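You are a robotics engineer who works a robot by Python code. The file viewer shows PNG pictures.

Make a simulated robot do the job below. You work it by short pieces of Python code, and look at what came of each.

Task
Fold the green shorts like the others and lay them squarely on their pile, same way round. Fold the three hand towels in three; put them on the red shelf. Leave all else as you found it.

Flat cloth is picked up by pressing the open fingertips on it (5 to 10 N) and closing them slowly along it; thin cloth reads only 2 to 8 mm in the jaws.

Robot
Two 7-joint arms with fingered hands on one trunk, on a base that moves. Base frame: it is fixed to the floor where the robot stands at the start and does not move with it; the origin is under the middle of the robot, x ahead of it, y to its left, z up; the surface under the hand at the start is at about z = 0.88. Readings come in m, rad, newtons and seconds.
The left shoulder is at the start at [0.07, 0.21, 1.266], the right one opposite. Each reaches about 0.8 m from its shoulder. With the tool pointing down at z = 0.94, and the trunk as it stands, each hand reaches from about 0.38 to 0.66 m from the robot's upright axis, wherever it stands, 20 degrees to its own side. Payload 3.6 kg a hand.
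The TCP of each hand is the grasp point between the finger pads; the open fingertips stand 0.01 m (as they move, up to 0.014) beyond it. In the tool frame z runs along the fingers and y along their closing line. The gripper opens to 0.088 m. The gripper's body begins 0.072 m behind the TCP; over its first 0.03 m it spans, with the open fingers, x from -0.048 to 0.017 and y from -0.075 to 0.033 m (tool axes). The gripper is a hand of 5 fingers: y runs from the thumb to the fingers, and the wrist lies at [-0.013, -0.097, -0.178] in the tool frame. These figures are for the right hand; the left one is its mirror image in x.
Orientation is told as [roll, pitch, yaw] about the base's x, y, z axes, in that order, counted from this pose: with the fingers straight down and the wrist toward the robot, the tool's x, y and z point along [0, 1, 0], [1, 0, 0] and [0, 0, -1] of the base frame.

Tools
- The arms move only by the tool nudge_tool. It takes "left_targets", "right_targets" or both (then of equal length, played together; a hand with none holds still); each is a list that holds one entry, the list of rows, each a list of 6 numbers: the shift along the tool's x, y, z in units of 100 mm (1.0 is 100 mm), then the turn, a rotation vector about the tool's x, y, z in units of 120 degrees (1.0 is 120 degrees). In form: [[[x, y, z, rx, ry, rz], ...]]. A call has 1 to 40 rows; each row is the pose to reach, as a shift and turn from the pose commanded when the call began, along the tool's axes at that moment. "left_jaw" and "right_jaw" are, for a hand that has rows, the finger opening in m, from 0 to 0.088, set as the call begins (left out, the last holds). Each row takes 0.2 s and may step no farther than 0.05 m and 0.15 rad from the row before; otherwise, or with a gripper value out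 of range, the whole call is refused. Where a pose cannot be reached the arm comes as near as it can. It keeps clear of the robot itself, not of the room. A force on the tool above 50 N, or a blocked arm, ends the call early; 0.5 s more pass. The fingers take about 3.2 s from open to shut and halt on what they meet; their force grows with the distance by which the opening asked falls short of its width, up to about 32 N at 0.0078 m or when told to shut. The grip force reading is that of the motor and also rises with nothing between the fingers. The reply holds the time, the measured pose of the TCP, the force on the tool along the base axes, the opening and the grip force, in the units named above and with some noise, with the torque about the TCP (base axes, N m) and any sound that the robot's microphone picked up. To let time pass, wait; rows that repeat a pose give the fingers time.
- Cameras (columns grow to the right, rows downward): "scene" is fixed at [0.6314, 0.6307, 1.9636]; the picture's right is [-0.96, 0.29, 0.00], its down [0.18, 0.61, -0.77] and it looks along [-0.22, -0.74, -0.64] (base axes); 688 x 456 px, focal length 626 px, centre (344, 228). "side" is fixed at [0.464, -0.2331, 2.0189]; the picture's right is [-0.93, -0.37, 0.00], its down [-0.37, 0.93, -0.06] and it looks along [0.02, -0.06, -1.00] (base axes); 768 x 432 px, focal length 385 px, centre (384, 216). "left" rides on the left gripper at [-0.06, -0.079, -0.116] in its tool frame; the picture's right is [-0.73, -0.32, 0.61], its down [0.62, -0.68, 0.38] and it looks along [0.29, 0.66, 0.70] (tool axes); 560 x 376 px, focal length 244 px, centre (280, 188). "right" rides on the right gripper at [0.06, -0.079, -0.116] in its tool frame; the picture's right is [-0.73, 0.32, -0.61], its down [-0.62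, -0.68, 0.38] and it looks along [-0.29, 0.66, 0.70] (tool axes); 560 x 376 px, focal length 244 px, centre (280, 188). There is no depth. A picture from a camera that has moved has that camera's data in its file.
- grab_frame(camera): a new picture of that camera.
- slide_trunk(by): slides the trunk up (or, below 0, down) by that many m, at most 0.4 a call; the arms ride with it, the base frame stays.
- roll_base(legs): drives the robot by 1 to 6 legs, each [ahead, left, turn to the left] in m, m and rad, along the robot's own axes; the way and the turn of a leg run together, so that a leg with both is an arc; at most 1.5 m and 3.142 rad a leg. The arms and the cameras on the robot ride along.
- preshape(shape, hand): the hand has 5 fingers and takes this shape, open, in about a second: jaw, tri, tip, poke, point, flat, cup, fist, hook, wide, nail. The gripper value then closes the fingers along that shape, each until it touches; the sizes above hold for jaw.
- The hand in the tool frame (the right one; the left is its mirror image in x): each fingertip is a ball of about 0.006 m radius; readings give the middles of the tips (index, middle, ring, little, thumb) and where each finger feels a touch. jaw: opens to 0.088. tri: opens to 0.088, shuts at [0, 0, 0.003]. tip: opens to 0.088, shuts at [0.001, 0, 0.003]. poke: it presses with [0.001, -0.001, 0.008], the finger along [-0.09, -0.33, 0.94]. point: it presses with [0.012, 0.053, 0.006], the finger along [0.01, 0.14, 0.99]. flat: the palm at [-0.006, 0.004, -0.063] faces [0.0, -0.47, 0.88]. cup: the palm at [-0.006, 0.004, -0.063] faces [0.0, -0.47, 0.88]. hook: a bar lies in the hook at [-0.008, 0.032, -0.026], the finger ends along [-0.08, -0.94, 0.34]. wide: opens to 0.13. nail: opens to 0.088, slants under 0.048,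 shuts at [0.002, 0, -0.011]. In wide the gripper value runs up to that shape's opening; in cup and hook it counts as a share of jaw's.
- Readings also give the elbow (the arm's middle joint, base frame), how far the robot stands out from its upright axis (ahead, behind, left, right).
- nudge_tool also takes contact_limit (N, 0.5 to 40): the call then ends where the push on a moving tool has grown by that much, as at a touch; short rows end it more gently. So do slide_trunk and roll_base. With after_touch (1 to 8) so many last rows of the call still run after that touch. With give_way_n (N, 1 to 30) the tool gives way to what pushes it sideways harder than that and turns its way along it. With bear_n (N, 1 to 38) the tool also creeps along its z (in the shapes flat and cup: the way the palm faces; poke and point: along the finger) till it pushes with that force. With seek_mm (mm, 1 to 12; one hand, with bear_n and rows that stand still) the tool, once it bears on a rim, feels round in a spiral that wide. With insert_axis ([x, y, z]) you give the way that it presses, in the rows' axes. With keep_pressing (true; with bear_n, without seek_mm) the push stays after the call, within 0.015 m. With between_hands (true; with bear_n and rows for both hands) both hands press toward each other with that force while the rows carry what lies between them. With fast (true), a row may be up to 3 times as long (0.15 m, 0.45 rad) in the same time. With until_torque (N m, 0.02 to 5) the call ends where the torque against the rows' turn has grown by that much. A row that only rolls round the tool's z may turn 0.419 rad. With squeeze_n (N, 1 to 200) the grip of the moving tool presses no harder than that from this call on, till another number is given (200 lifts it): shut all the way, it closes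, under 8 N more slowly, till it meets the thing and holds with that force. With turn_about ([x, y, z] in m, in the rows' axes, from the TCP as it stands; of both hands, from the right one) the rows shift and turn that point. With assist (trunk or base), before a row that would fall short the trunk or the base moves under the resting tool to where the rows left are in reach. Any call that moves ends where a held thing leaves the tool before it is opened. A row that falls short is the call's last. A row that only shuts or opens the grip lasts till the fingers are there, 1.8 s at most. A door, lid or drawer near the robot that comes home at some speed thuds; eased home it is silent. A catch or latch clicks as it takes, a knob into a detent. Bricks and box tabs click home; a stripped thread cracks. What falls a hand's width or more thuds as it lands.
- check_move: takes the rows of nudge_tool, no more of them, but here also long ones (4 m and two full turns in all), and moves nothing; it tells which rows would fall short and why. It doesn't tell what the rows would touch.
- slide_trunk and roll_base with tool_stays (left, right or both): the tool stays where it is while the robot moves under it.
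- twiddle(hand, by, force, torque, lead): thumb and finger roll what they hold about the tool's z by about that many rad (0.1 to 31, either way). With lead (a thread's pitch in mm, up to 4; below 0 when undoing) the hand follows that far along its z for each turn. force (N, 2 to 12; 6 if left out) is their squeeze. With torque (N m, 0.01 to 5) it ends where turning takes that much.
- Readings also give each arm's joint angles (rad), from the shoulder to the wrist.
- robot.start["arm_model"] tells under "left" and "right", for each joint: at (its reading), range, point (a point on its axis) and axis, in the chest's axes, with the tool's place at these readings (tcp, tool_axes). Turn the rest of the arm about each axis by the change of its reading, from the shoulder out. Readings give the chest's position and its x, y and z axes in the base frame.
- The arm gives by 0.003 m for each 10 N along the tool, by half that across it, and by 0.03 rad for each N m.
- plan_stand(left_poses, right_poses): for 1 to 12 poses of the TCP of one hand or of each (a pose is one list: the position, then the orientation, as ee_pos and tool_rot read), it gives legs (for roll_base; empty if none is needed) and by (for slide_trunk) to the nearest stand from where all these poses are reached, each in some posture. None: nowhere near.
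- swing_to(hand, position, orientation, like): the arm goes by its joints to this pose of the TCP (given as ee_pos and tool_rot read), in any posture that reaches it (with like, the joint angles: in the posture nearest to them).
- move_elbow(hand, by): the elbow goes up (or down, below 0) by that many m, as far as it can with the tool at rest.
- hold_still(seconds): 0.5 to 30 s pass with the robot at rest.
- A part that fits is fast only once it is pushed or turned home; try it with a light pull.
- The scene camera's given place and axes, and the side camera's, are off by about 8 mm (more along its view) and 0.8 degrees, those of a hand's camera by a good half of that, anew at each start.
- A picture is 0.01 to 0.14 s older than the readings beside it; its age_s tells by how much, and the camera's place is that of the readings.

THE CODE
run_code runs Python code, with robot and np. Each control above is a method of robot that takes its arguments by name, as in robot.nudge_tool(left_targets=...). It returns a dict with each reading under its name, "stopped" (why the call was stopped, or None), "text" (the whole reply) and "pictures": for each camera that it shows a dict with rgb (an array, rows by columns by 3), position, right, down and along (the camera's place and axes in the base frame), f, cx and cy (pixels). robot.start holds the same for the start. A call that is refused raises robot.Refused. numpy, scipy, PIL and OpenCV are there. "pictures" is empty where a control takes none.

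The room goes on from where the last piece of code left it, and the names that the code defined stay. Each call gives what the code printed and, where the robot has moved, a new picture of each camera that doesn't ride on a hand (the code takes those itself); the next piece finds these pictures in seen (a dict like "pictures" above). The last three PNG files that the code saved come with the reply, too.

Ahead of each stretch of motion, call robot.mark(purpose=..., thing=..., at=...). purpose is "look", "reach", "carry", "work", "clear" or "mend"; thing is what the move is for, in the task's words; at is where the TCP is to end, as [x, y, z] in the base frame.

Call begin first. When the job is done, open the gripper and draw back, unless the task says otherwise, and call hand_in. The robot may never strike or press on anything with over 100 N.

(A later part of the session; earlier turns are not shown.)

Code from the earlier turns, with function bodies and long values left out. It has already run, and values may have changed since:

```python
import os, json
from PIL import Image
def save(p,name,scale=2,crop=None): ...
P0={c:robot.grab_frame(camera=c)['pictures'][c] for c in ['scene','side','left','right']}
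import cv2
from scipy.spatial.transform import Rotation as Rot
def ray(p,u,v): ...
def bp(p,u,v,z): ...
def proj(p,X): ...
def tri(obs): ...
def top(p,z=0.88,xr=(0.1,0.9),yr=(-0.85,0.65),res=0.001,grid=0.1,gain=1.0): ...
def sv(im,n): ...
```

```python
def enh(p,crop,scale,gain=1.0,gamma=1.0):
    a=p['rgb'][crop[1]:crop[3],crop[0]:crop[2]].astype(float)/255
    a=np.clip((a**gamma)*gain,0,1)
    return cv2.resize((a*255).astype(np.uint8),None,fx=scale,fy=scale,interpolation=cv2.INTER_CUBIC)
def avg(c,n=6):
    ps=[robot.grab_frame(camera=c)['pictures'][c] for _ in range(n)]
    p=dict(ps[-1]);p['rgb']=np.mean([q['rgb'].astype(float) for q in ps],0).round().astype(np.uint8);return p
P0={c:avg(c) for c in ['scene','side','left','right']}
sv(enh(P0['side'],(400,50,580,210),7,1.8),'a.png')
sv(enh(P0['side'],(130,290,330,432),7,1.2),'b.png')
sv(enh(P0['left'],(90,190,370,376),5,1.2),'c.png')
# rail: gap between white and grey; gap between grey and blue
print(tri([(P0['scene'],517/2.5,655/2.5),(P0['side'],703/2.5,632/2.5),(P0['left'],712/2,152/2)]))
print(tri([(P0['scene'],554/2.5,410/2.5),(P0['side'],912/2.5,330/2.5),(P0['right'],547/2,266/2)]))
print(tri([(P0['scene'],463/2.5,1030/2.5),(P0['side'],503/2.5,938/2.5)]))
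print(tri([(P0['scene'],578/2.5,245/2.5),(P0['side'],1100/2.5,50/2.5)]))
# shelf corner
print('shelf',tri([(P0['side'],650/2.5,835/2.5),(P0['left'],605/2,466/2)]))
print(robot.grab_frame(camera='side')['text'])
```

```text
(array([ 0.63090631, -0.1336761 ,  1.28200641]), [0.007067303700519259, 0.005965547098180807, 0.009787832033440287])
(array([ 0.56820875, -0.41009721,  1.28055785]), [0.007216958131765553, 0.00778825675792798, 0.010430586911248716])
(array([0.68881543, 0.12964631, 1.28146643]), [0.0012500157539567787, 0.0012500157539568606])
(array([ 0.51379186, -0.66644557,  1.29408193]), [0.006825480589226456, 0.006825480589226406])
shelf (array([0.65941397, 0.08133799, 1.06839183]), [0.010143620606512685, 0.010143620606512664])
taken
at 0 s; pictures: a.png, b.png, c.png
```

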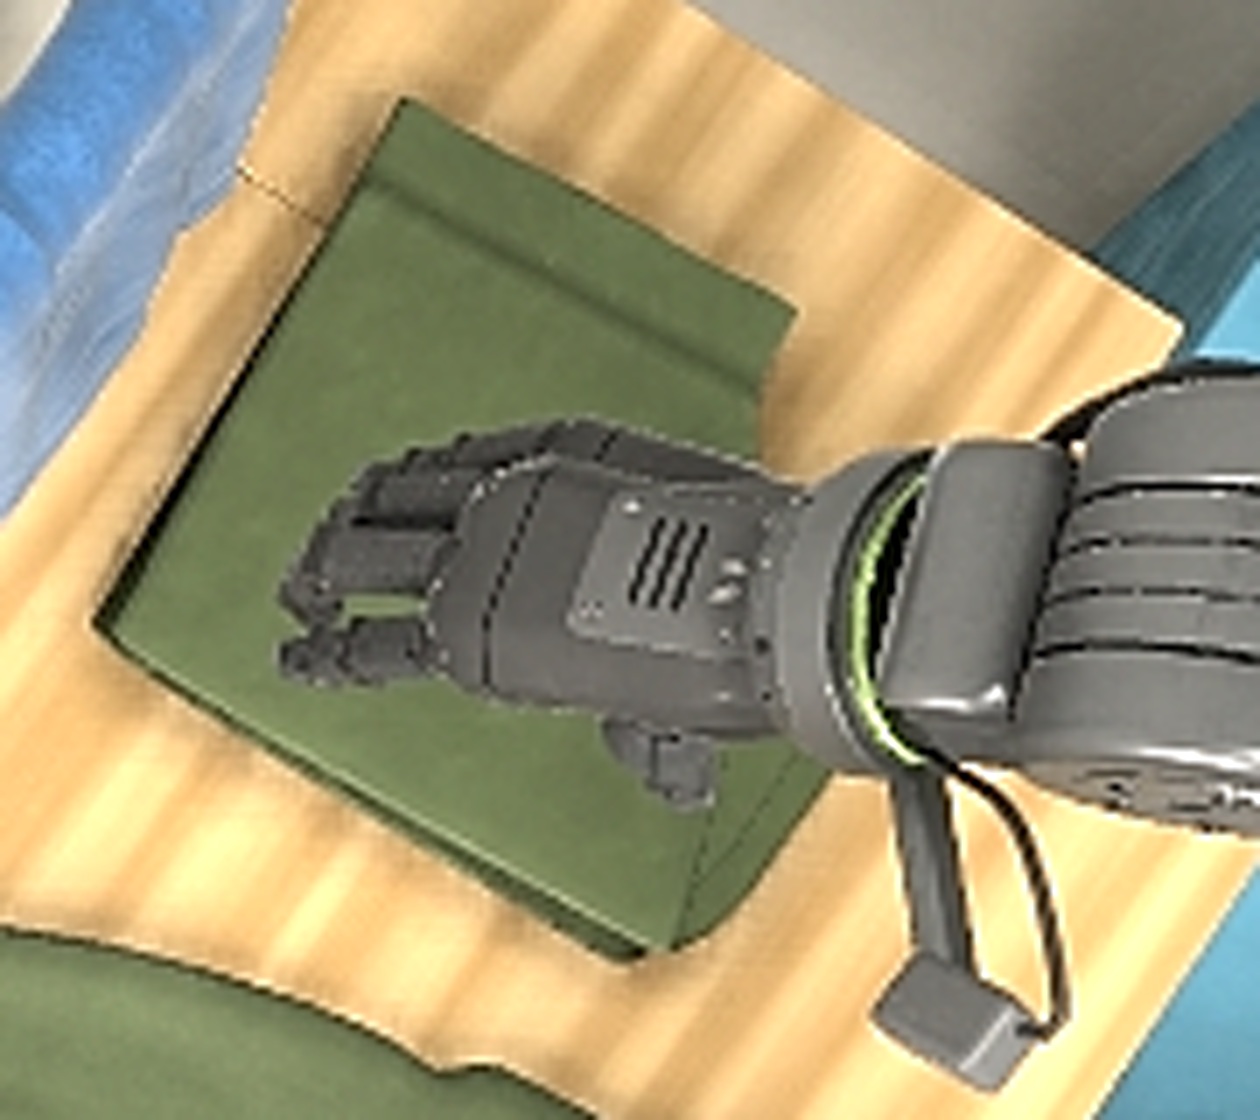

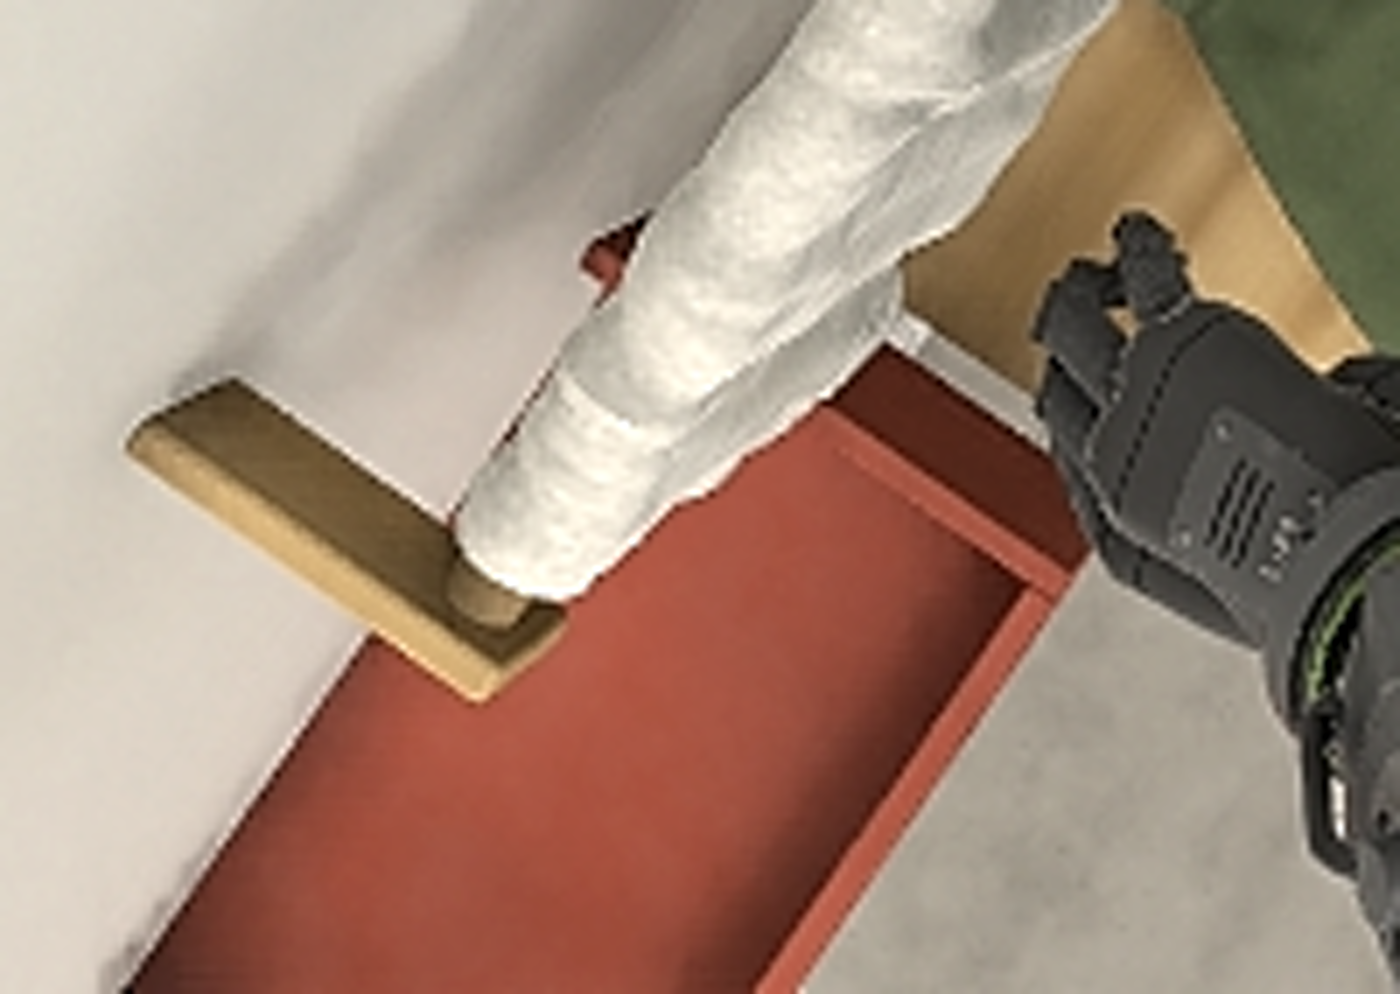

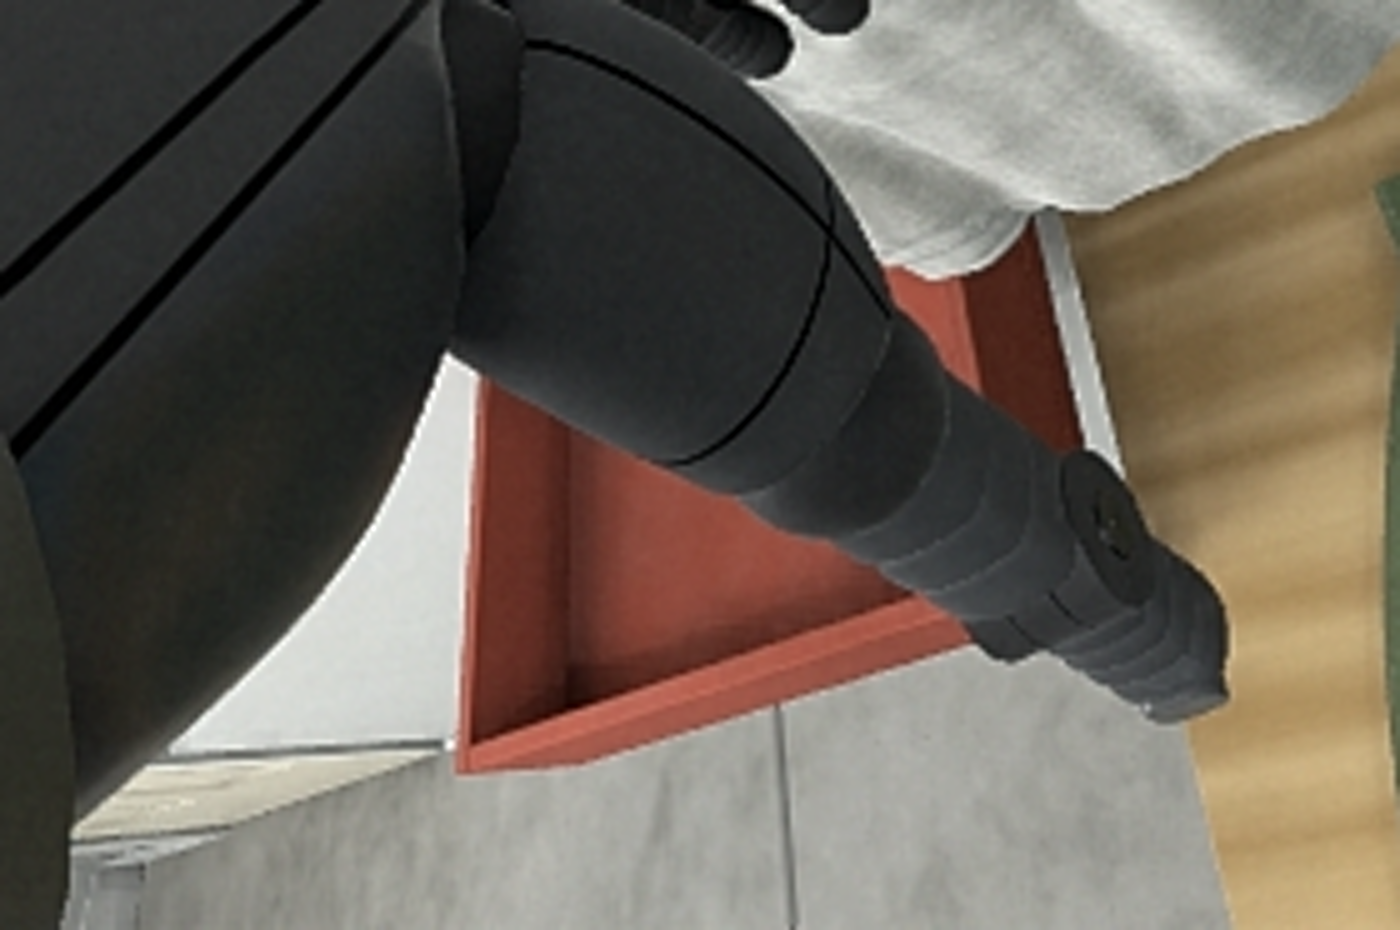

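```python
import time
from scipy.optimize import least_squares
AM=robot.start['arm_model']
R0=np.array([[0,1,0],[1,0,0],[0,0,-1.]]).T
def rpy2R(r): return Rot.from_euler('xyz',r).as_matrix()@R0
def R2rpy(R): return Rot.from_matrix(R@R0.T).as_euler('xyz')
def rotm(a,t):
    a=np.asarray(a)/np.linalg.norm(a);K=np.array([[0,-a[2],a[1]],[a[2],0,-a[0]],[-a[1],a[0],0]])
    return np.eye(3)+np.sin(t)*K+(1-np.cos(t))*K@K
def fk(h,q):
    m=AM[h];R=np.eye(3);t=np.zeros(3);pts=[];axs=[]
    for i in range(7):
        p=np.array(m['point'][i]);a=np.array(m['axis'][i])
        pts.append(R@p+t);axs.append(R@a)
        Ri=rotm(a,q[i]-m['at'][i]);ti=p-Ri@p
        t=R@ti+t;R=R@Ri
    return R@np.array(m['tcp'])+t,R@np.array(m['tool_axes']).T,np.array(pts),np.array(axs)
for h in AM:
    p,R,pts,axs=fk(h,AM[h]['at']);C=np.array(robot.start['chest axes']).T
    print(h,C@p+robot.start['chest position'],robot.start[h+'_ee_pos'])
    p,R,pts,axs=fk(h,np.zeros(7));print(p.round(3),R.round(2),pts.round(3),axs.round(2))
# features on the table in 4 cams
def mark_pts(p,pts,scale=2):
    im=cv2.resize(p['rgb'],None,fx=scale,fy=scale,interpolation=cv2.INTER_CUBIC)
    for X in pts:
        u,v=proj(p,X)*scale
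        if abs(u)<1e4 and abs(v)<1e4: cv2.circle(im,(int(u),int(v)),3,(255,0,0),-1)
    return im
def tips(r,h):
    R=rpy2R(r[h+'_tool_rot']);return np.array(r[h+'_ee_pos'])+np.array(r[h+'_fingertips'])@R.T
T=np.vstack([tips(robot.start,h) for h in AM])
print(T)
sv(mark_pts(P0['scene'],T,4)[200:1300,800:1600],'a.png');sv(mark_pts(P0['side'],T,4)[300:1600,1000:2200],'b.png')
sv(np.vstack([mark_pts(P0['left'],T[:5],2),mark_pts(P0['right'],T[5:],2)]),'c.png')
```

```text
left [ 0.51399144 -0.0166762   1.31525707] [0.5164, -0.0186, 1.3141]
[ 0.04   0.198 -0.798] [[-0.   0.8 -0.6]
 [ 1.  -0.  -0. ]
 [-0.  -0.6 -0.8]] [[ 0.068  0.144  0.   ]
 [ 0.068  0.212 -0.   ]
 [ 0.068  0.212 -0.092]
 [ 0.097  0.212 -0.307]
 [ 0.068  0.212 -0.4  ]
 [ 0.069  0.211 -0.598]
 [ 0.069  0.211 -0.653]] [[ 0. -1.  0.]
 [ 1. -0.  0.]
 [-0.  0.  1.]
 [-0. -1.  0.]
 [-0.  0.  1.]
 [ 0. -1.  0.]
 [-0.  0.  1.]]
right [ 0.37987352 -0.4198446   1.36049398] [0.3824, -0.4218, 1.359]
[ 0.039 -0.197 -0.798] [[ 0.   0.8 -0.6]
 [ 1.  -0.  -0. ]
 [-0.  -0.6 -0.8]] [[ 0.068 -0.14   0.   ]
 [ 0.068 -0.208  0.001]
 [ 0.068 -0.209 -0.091]
 [ 0.097 -0.209 -0.306]
 [ 0.068 -0.209 -0.399]
 [ 0.069 -0.209 -0.597]
 [ 0.069 -0.209 -0.652]] [[ 0. -1.  0.]
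 [-1.  0. -0.]
 [ 0. -0. -1.]
 [-0. -1.  0.]
 [ 0. -0. -1.]
 [-0. -1.  0.]
 [ 0. -0. -1.]]
[[ 0.5652113  -0.02420239  1.3119    ]
 [ 0.5658827  -0.00990102  1.3105    ]
 [ 0.5662551   0.00389976  1.3139    ]
 [ 0.5650271   0.01789733  1.33      ]
 [ 0.4672003  -0.0187984   1.3128    ]
 [ 0.4313893  -0.41640201  1.3575    ]
 [ 0.4321175  -0.43050058  1.3563    ]
 [ 0.4319465  -0.44500095  1.3595    ]
 [ 0.4303741  -0.45880413  1.375     ]
 [ 0.3322991  -0.4214002   1.3582    ]]
at 0 s; pictures: a.png, b.png, c.png
```

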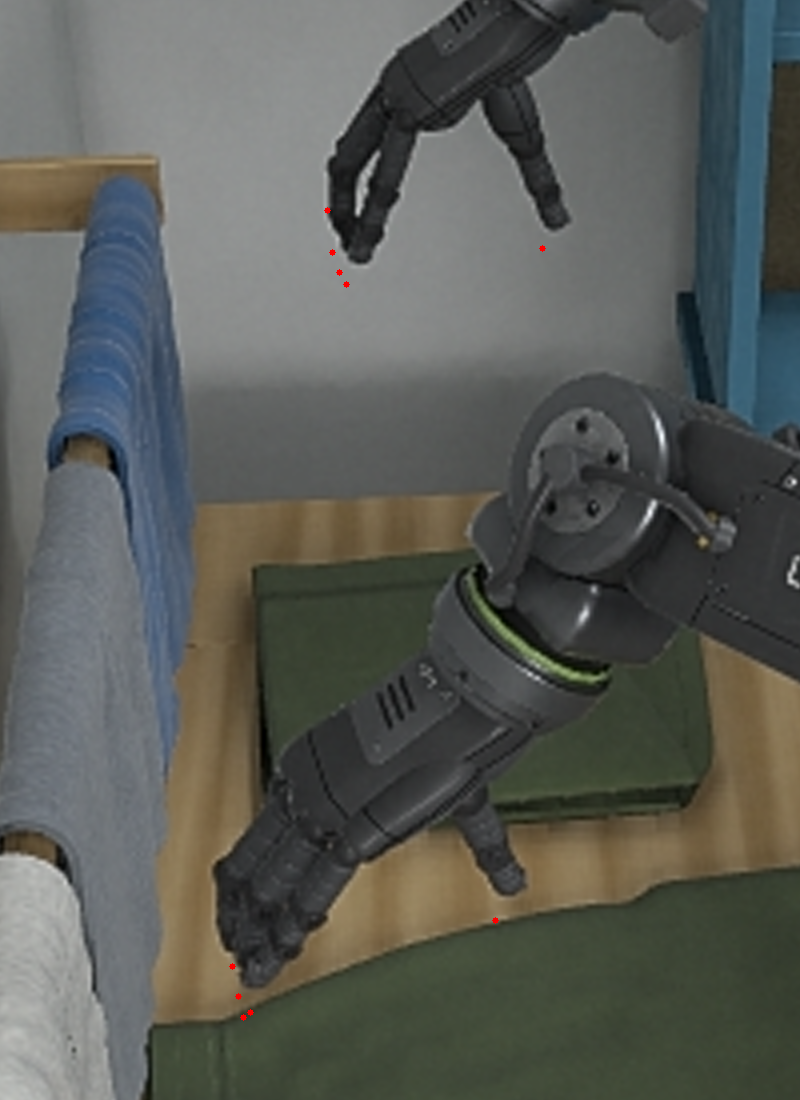

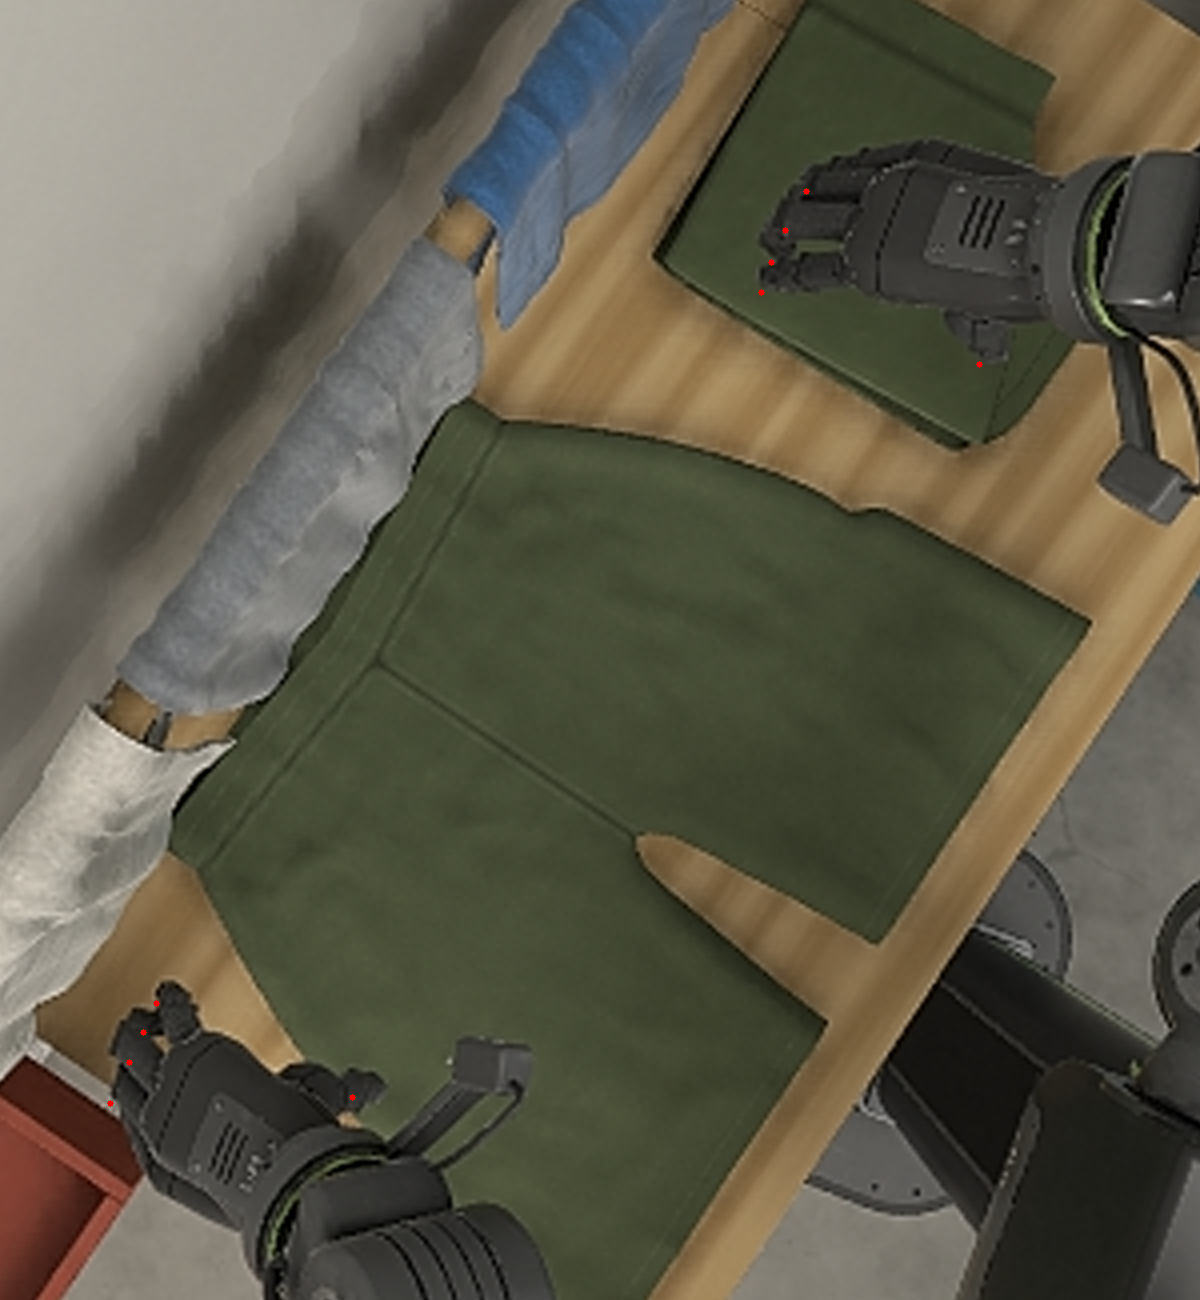

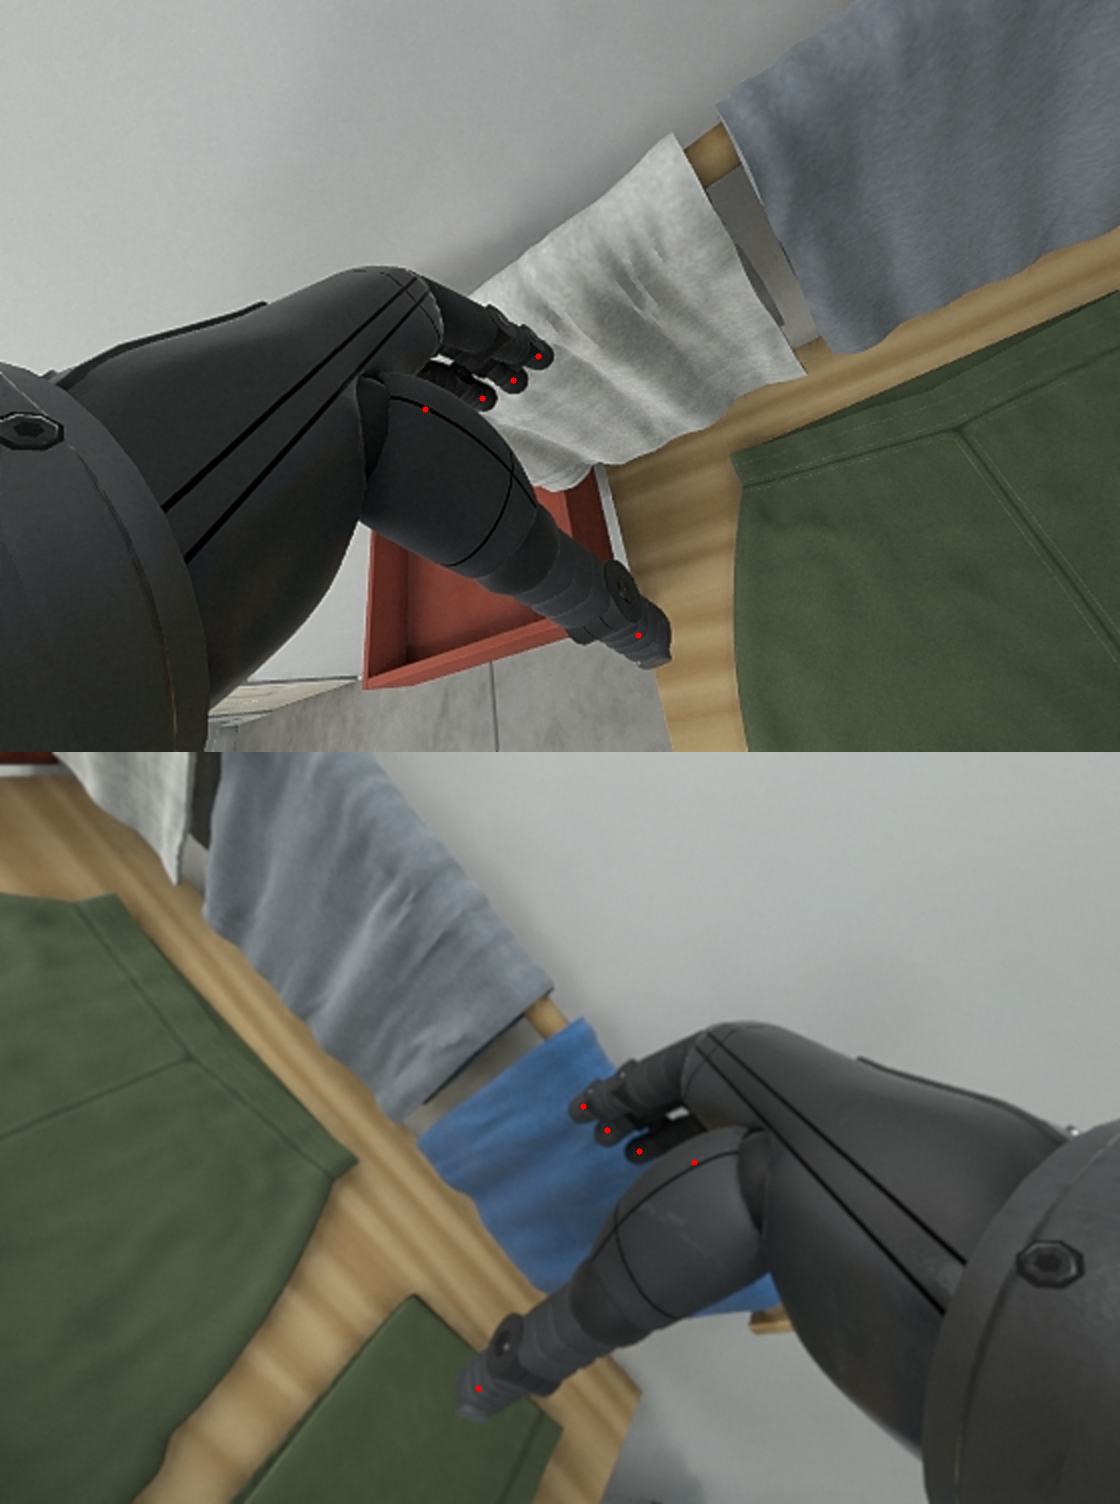

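```python
feat={
'T':dict(left=(961/2,431/2),right=(190/2,307/2),side=(862/2.5,600/2.5),scene=(653/2.5,939/2.5)),
'wR':dict(right=(358/2,408/2),side=(918/2.5,437/2.5),scene=(596/2.5,766/2.5)),
'sR':dict(right=(334/2,428/2),side=(938/2.5,450/2.5),scene=(641/2.5,763/2.5)),
'wL':dict(left=(730/2,455/2),right=(116/2,142/2)),
'sL':dict(left=(743/2,487/2),right=(77/2,151/2),side=(748/2.5,731/2.5)),
'cr':dict(side=(1022/2.5,712/2.5),scene=(924/2.5,927/2.5)),
'hRo':dict(side=(1307/2.5,576/2.5),scene=(1082/2.5,657/2.5)),
'hRi':dict(side=(1174/2.5,777/2.5),scene=(1135/2.5,883/2.5)),
'hLi':dict(side=(1141/2.5,827/2.5),scene=(1153/2.5,948/2.5)),
'pileW':dict(side=(1143/2.5,160/2.5),scene=(659/2.5,479/2.5),right=(561/2,675/2)),
'gap1':dict(scene=(517/2.5,655/2.5),side=(703/2.5,632/2.5),left=(712/2,152/2)),
'gap2':dict(scene=(554/2.5,410/2.5),side=(912/2.5,330/2.5),right=(547/2,266/2)),
}
plane=['T','wR','sR','wL','sL','cr','hRo','hRi','hLi']
known=[('scene',T[5],((360+800)/4,(252+200)/4)),('scene',T[9],((556+800)/4,(216+200)/4)),('scene',T[4],((510+800)/4,(882+200)/4)),('scene',T[0],((262+800)/4,(972+200)/4)),
('side',T[5],((771+1000)/4,(276+300)/4)),('side',T[9],((988+1000)/4,(349+300)/4)),('side',T[0],((172+1000)/4,(995+300)/4)),('side',T[4],((367+1000)/4,(1086+300)/4)),
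('left',T[0],(539/2,354/2)),('left',T[1],(514/2,379/2)),('right',T[5],(583/2,356/2)),('right',T[6],(608/2,380/2))]
cams=['scene','side','left','right']
def adj(p,c):
    # c: 3 shift + 3 rot in camera axes
    A=np.array([p['right'],p['down'],p['along']]).T
    U,_,Vt=np.linalg.svd(A);A=U@Vt
    B=A@Rot.from_rotvec(c[3:]).as_matrix();q=dict(p)
    q['position']=np.array(p['position'])+A@c[:3];q['right'],q['down'],q['along']=B.T;return q
names=list(feat)
X0=np.array([tri([(P0[c],*uv) for c,uv in feat[n].items()])[0] for n in names])
def res(x):
    cs={c:adj(P0[c],x[6*i:6*i+6]) for i,c in enumerate(cams)};X=x[25:].reshape(-1,3);r=[]
    for n,Xi in zip(names,X):
        for c,uv in feat[n].items(): r+=list((proj(cs[c],Xi)-uv)/(2.5 if 'gap' in n else 0.6))
        if n in plane: r.append((Xi[2]-x[24])/0.002)
    for c,Xi,uv in known: r+=list((proj(cs[c],Xi)-uv)/(1.0 if c in('scene','side') else 2))
    for i,c in enumerate(cams):
        s=1 if i<2 else .55
        r+=list(x[6*i:6*i+3]/(s*np.array([.005,.005,.01])))+list(x[6*i+3:6*i+6]/(s*.009))
    r.append((x[24]-0.884)/0.005)
    return np.array(r)
sol=least_squares(res,np.r_[np.zeros(24),0.884,X0.ravel()])
CAL={c:sol.x[6*i:6*i+6] for i,c in enumerate(cams)}
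print(CAL,sol.x[24],np.sqrt(np.mean(sol.fun**2)))
TH=np.radians(-12.0)
def Rz(a): return Rot.from_euler('z',a).as_matrix()
def W(u,v,z): return Rz(TH)@np.array([u,v,z],float)
def U(X): return np.asarray(X,float)@Rz(TH)
for n,X in zip(names,sol.x[25:].reshape(-1,3)): print(n,U(X).round(3))
def cam(c,n=3): return adj(avg(c,n),CAL[c])
def topu(p,z=0.882,ur=(0.05,0.85),vr=(-0.9,0.5),res=0.001,grid=0.1,gain=1.0):
    q=dict(p)
    for k in ['position','right','down','along']: q[k]=U(p[k])
    return top(q,z,ur,vr,res,grid,gain)
C0={c:adj(P0[c],CAL[c]) for c in cams}
sv(topu(C0['side'],gain=1.3),'a.png');sv(topu(C0['scene'],gain=1.3),'b.png');sv(np.vstack([topu(C0['left'],gain=1.3),topu(C0['right'],gain=1.3)]),'c.png')
```

```text
{'scene': array([-0.00423967, -0.01109301,  0.00043733, -0.02070205, -0.00280472,
       -0.00058744]), 'side': array([ 3.85929746e-05,  3.53217333e-03,  2.85133682e-03, -2.47017785e-03,
       -6.08065787e-03,  1.16313061e-02]), 'left': array([-0.0001416 ,  0.00066162, -0.00402144,  0.00166606, -0.00119141,
        0.00144918]), 'right': array([-0.00014145, -0.00078666, -0.00235831, -0.00402825,  0.00399116,
       -0.00308785])} 0.8931037633396528 1.0477688272412422
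T [ 0.599 -0.058  0.893]
wR [ 0.654 -0.253  0.895]
sR [ 0.618 -0.254  0.894]
wL [0.664 0.14  0.894]
sL [0.626 0.14  0.892]
cr [ 0.374 -0.051  0.893]
hRo [ 0.181 -0.364  0.893]
hRi [ 0.188 -0.084  0.892]
hLi [ 0.188 -0.016  0.893]
pileW [ 0.605 -0.671  0.906]
gap1 [0.65  0.004 1.272]
gap2 [ 0.647 -0.28   1.268]
at 0 s; pictures: a.png, b.png, c.png
```

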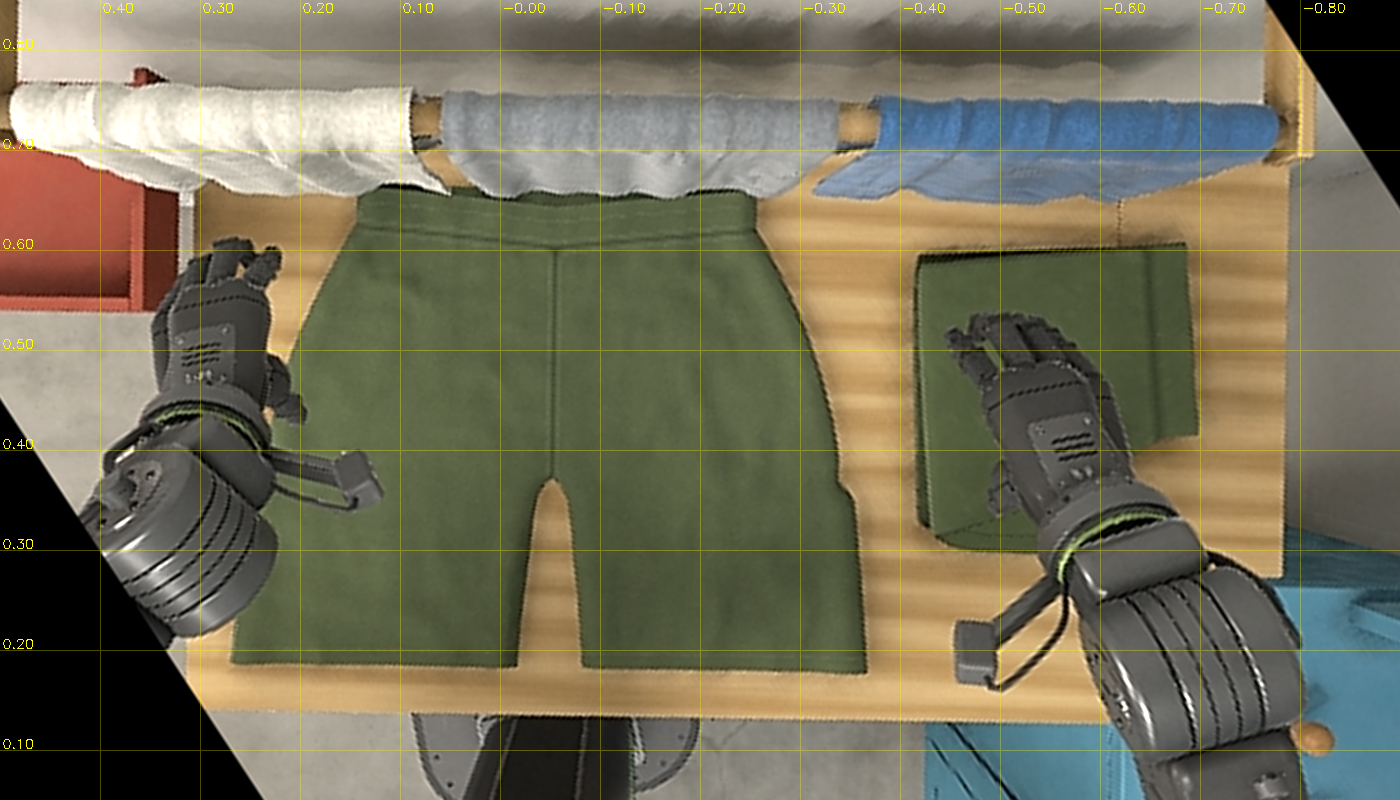

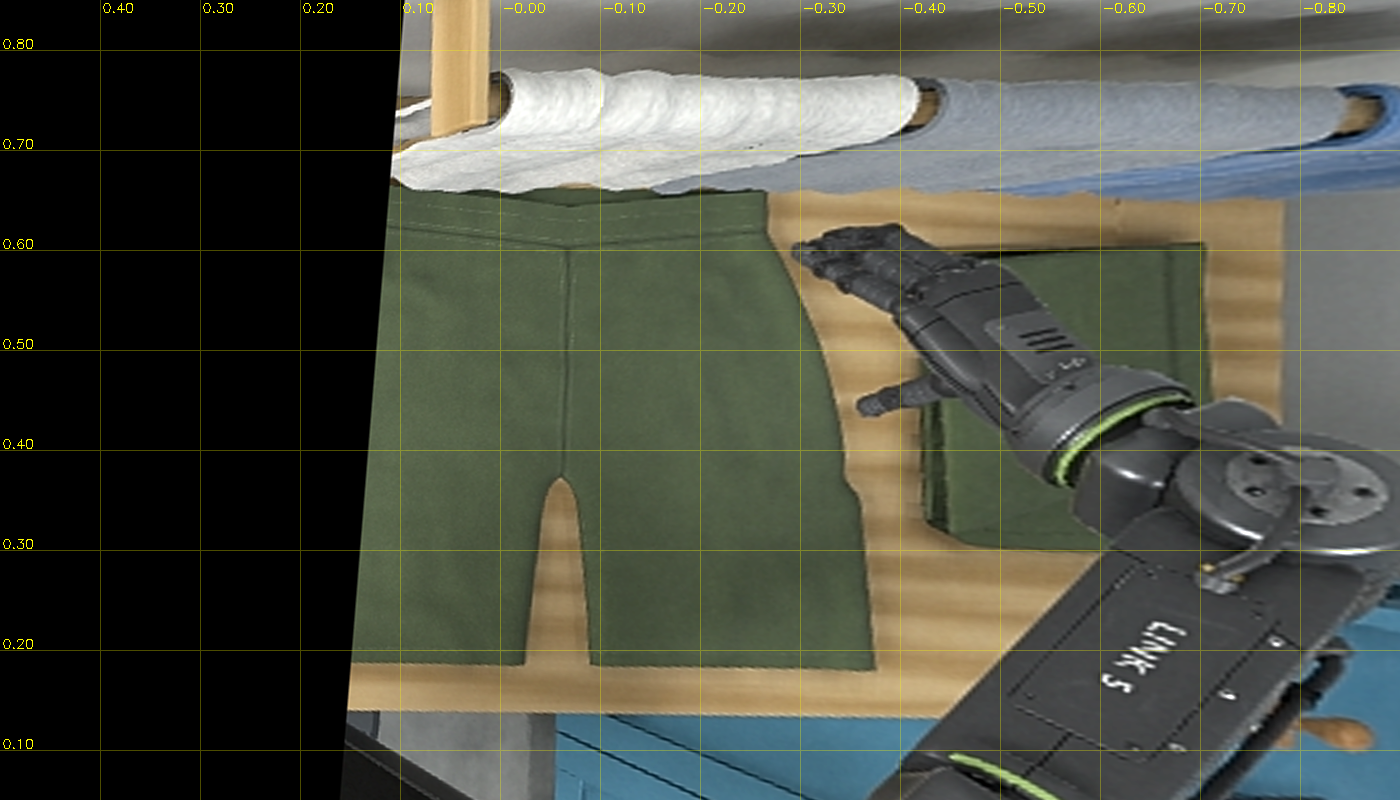

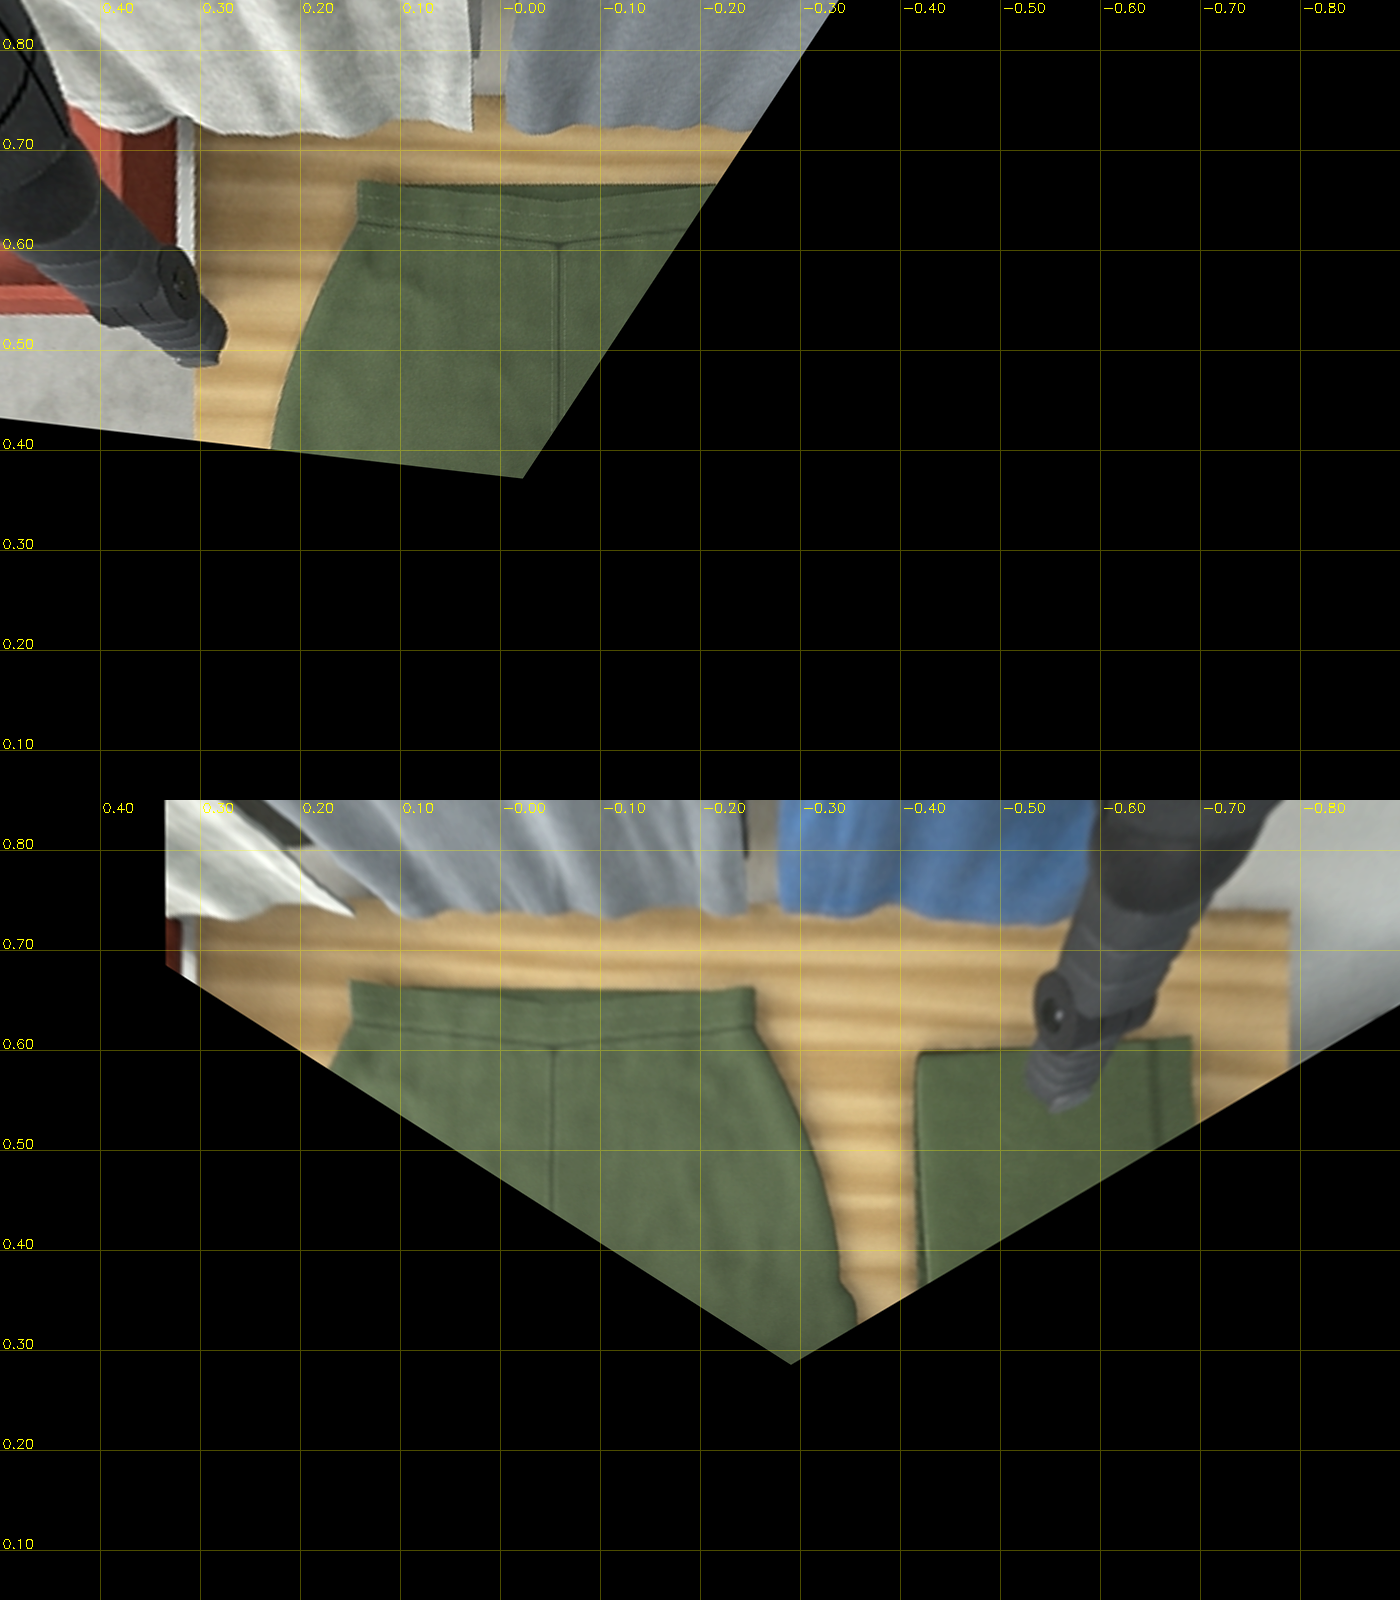

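```python
TH=np.radians(-12.5)
LIM={h:np.array(AM[h]['range']) for h in AM}
# fast batched FK
def _skew(a): return np.array([[0,-a[2],a[1]],[a[2],0,-a[0]],[-a[1],a[0],0]])
MOD={}
for h in AM:
    p,R,pts,axs=fk(h,np.zeros(7));U_,_,V_=np.linalg.svd(R)
    MOD[h]=dict(p=p,R=U_@V_,pts=pts,axs=axs/np.linalg.norm(axs,axis=1)[:,None])
def fkb(h,Q):
    m=MOD[h];n=len(Q);R=np.tile(np.eye(3),(n,1,1));t=np.zeros((n,3));P=[];A=[]
    for i in range(7):
        a=m['axs'][i];p=m['pts'][i];K=_skew(a)
        P.append(R@p+t);A.append(R@a)
        Ri=np.eye(3)+np.sin(Q[:,i])[:,None,None]*K+(1-np.cos(Q[:,i]))[:,None,None]*(K@K)
        t=np.einsum('nij,nj->ni',R,p-Ri@p)+t;R=R@Ri
    return R@m['p']+t,R@m['R'],np.stack(P,1),np.stack(A,1)
def ikb(h,Pt,Rt,Q,it=40,mar=0.05):
    Q=Q.copy();lo=LIM[h][:,0]+mar;hi=LIM[h][:,1]-mar
    for k in range(it):
        p,R,P,A=fkb(h,Q)
        e=np.c_[Pt-p,0.25*Rot.from_matrix(Rt@R.transpose(0,2,1)).as_rotvec()]
        J=np.concatenate([np.cross(A,p[:,None]-P),0.25*A],2).transpose(0,2,1)
        w=np.ones_like(Q)
        for _ in range(2):
            Jw=J*w[:,None,:]
            dq=np.einsum('nji,nj->ni',Jw,np.linalg.solve(Jw@Jw.transpose(0,2,1)+1e-4*np.eye(6),e[...,None])[...,0])
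            w=w*~(((Q<=lo+1e-6)&(dq<0))|((Q>=hi-1e-6)&(dq>0)))
        s=np.maximum(1,np.abs(dq).max(1)/0.4)
        Q=np.clip(Q+dq/s[:,None],lo,hi)
    p,R,P,A=fkb(h,Q)
    err=np.linalg.norm(Pt-p,axis=1)+0.1*np.linalg.norm(Rot.from_matrix(Rt@R.transpose(0,2,1)).as_rotvec(),axis=1)
    return Q,err,P
def boxd(X,lo,hi): return np.linalg.norm(np.maximum(0,np.maximum(lo-X,X-hi)),axis=-1)
def selfclear(P):
    # elbow, forearm, wrist vs. chest box
    pts=np.stack([P[:,3]*(1-s)+P[:,5]*s for s in np.linspace(0,1,5)]+[P[:,6]],1)
    return boxd(pts,np.array([-0.2,-0.14,-0.9]),np.array([0.12,0.14,0.3])).min(1)-0.05
def ori(yaw=0,pitch=0,roll=0):
    # degrees; pitch>0: fingers point forward (away from the wrist side)
    return Rz(np.radians(yaw))@Rot.from_euler('y',-np.radians(pitch)).as_matrix()@Rot.from_euler('x',np.radians(roll)).as_matrix()@R0
rng=np.random.default_rng(0)
SEEDS={'right':np.array([[0.3,0.6,0,1.3,0,-0.8,0],[0.3,1.2,0,1.6,1.3,-0.8,0],[0.5,2.0,0,1.8,2.1,-1.1,0.2],[1.2,0.5,1.0,1.3,-0.5,-0.8,-0.5],[0,1.2,0.3,1.6,-1.5,0.8,2.5],[0.5,0.8,0.6,1.2,1.,-0.8,-1.5]])}
print(MOD['left']['axs'].round(1),MOD['right']['axs'].round(1))
SEEDS['left']=SEEDS['right']*np.array([1,1,-1,1,-1,1,-1])
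_q=SEEDS['right'][:2];print(fkb('right',_q)[0],fkb('left',SEEDS['left'][:2])[0],fkb('left',_q)[0])
```

```text
[[ 0. -1.  0.]
 [ 1. -0.  0.]
 [-0.  0.  1.]
 [-0. -1.  0.]
 [-0.  0.  1.]
 [ 0. -1.  0.]
 [-0.  0.  1.]] [[ 0. -1.  0.]
 [-1.  0. -0.]
 [ 0. -0. -1.]
 [-0. -1.  0.]
 [ 0. -0. -1.]
 [-0. -1.  0.]
 [ 0. -0. -1.]]
[[ 0.57278719 -0.53882398 -0.37013867]
 [ 0.57114289 -0.48154243 -0.13517595]] [[ 0.57284584  0.54150108 -0.3715361 ]
 [ 0.48665114  0.62258173  0.13704471]] [[ 0.57284584  0.54150108 -0.3715361 ]
 [ 0.57112273  0.48477737 -0.13638503]]
at 0 s; pictures: none, as the robot has not moved
```

```python
S=np.array([[0.3,0.6,0,1.3,0,-0.8,0],[0.3,1.2,0,1.6,1.3,-0.8,0],[0.5,2.0,0,1.8,2.1,-1.1,0.2],[1.2,0.5,-1.0,1.3,1.0,-0.8,0.5],[2.4,0.3,-2,1.5,1.8,-1.2,1.2],[0.5,1.0,-0.6,1.5,1.5,-0.8,1.5],[0.5,1.0,-0.6,1.5,1.5,-0.8,-1.5]])
SEEDS={'left':S,'right':S}
def feas(h,Pt,Rt,mar=0.08):
    n=len(Pt);k=len(S)
    Q,err,P=ikb(h,np.repeat(Pt,k,0),np.repeat(Rt,k,0),np.tile(S,(n,1)),it=45,mar=mar)
    ok=(err<0.002)&(selfclear(P)>0)&(Q[:,5]<0.6)
    return ok.reshape(n,k).any(1)
t=time.time()
xs=np.arange(0.8,-0.01,-0.05);ys=np.arange(0.45,-0.85,-0.05)
G=np.array([[x,y] for x in xs for y in ys])
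rows=[]
for dz,pitch in [(0,0),(0.1,0),(-0.1,0),(0,30)]:
    row=[]
    for yaw in [-60,-30,0,30,60,90]:
        ok=feas('right',np.c_[G,np.full(len(G),-0.375-dz)],np.tile(ori(yaw,pitch),(len(G),1,1))).reshape(len(xs),len(ys))
        im=np.kron(ok*200+30,np.ones((11,11))).astype(np.uint8);im=np.dstack([im]*3).copy()
        for x in [0.2,0.4,0.6]: r=int((0.8-x)/0.05*11+5);im[r,:,0]=255
        for y in [0.2,0,-0.2,-0.4,-0.6]: c=int((0.45-y)/0.05*11+5);im[:,c,0 if y else 1]=255
        cv2.putText(im,f'dz{dz} p{pitch} yaw{yaw}',(2,12),0,0.45,(0,255,255),1);im[:,-1]=255;im[-1]=255
        row.append(im)
    rows.append(np.hstack(row))
sv(np.vstack(rows),'a.png');print(time.time()-t)
```

```text
12.724918603897095
at 0 s; pictures: a.png
```

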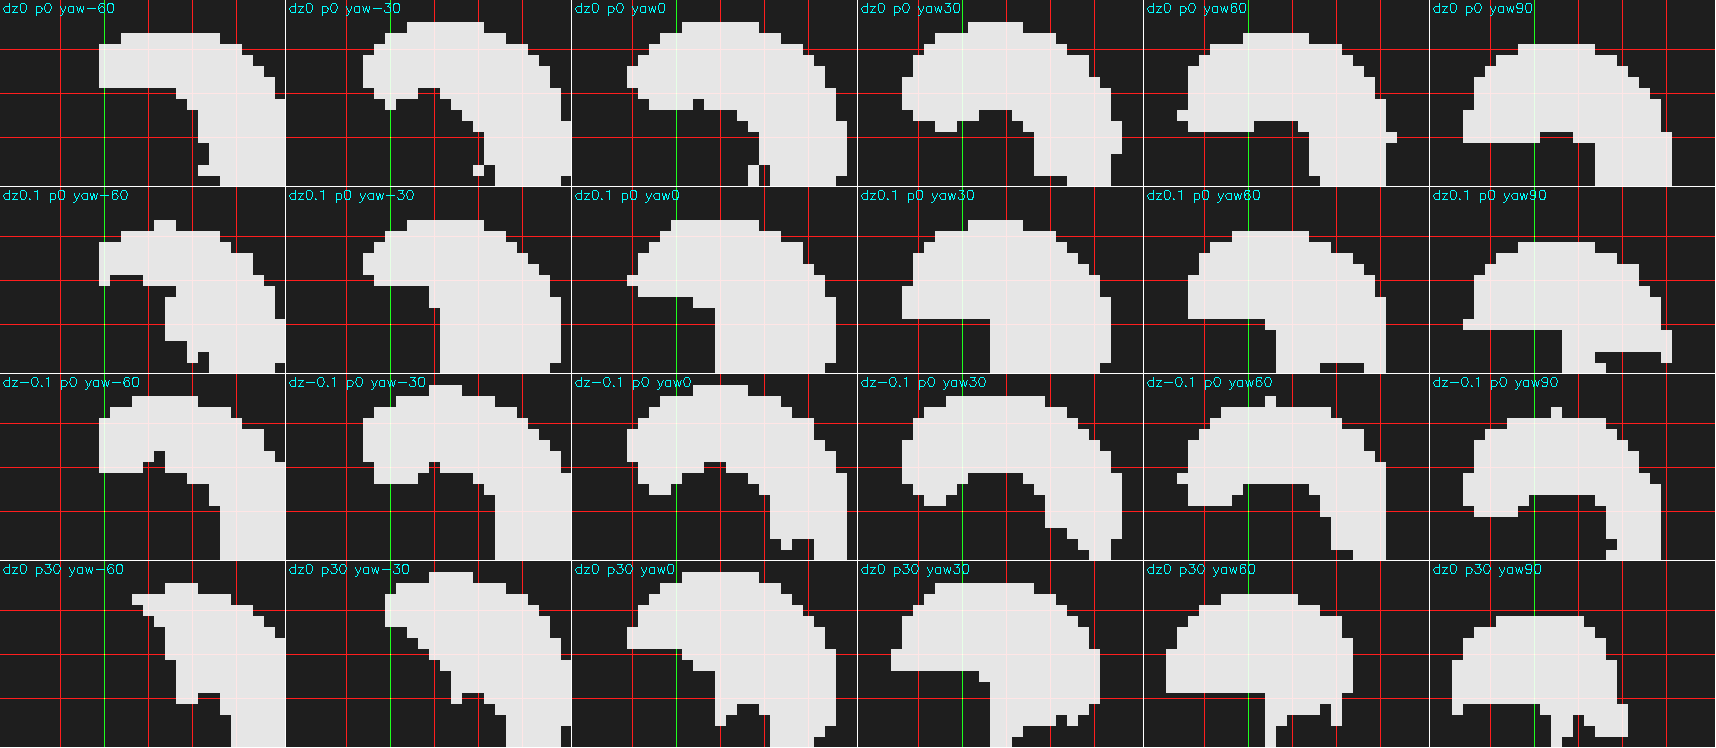

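```python
sc,sd=C0['scene'],C0['side']
for uv in [(1205,912),(1355,905),(1700,885)]: print('cab foot scene',U(bp(sc,uv[0]/2.5,uv[1]/2.5,0)).round(3))
for uv in [(1375,560),(1700,770),(1910,912)]: print('cab foot side',U(bp(sd,uv[0]/2.5,uv[1]/2.5,0)).round(3))
for n,a,b in [('stamp',(1061,388),(1552,291)),('red cap',(1540,405),(1918,605)),('tin',(1300,90),(1915,75))]:
    X,e=tri([(sc,a[0]/2.5,a[1]/2.5),(sd,b[0]/2.5,b[1]/2.5)]);print(n,U(X).round(3),e)
# shelf
lf=C0['left']
X,e=tri([(sd,130+1055/7,290+598/7),(lf,90+1040/5,190+600/5)]);print(U(X),e)
sv(enh(sd,(500,0,768,330),4,1.2),'a.png');sv(enh(sc,(350,0,688,456),3,1.2),'b.png')
sv(np.hstack([topu(sd,0.95,(0.4,0.9),(0.1,0.9),gain=1.2),topu(lf,0.95,(0.4,0.9),(0.1,0.9),gain=1.2)]),'c.png')
```

```text
cab foot scene [-0.15  -0.702  0.   ]
cab foot scene [-0.385 -0.698  0.   ]
cab foot scene [-0.935 -0.697  0.   ]
cab foot side [-0.168 -0.658  0.   ]
cab foot side [-0.954 -0.661  0.   ]
cab foot side [-1.456 -0.652  0.   ]
stamp [ 0.136 -0.786  0.925] [0.0005489147606300692, 0.0005489147606301381]
red cap [-0.411 -0.713  0.917] [0.008560383418639596, 0.008560383418639649]
tin [-0.051 -0.973  1.186] [0.10182839516942532, 0.10182839516942531]
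[0.53908389 0.36933731 0.88861317] [0.002595203886734384, 0.002595203886734336]
at 0 s; pictures: a.png, b.png, c.png
```

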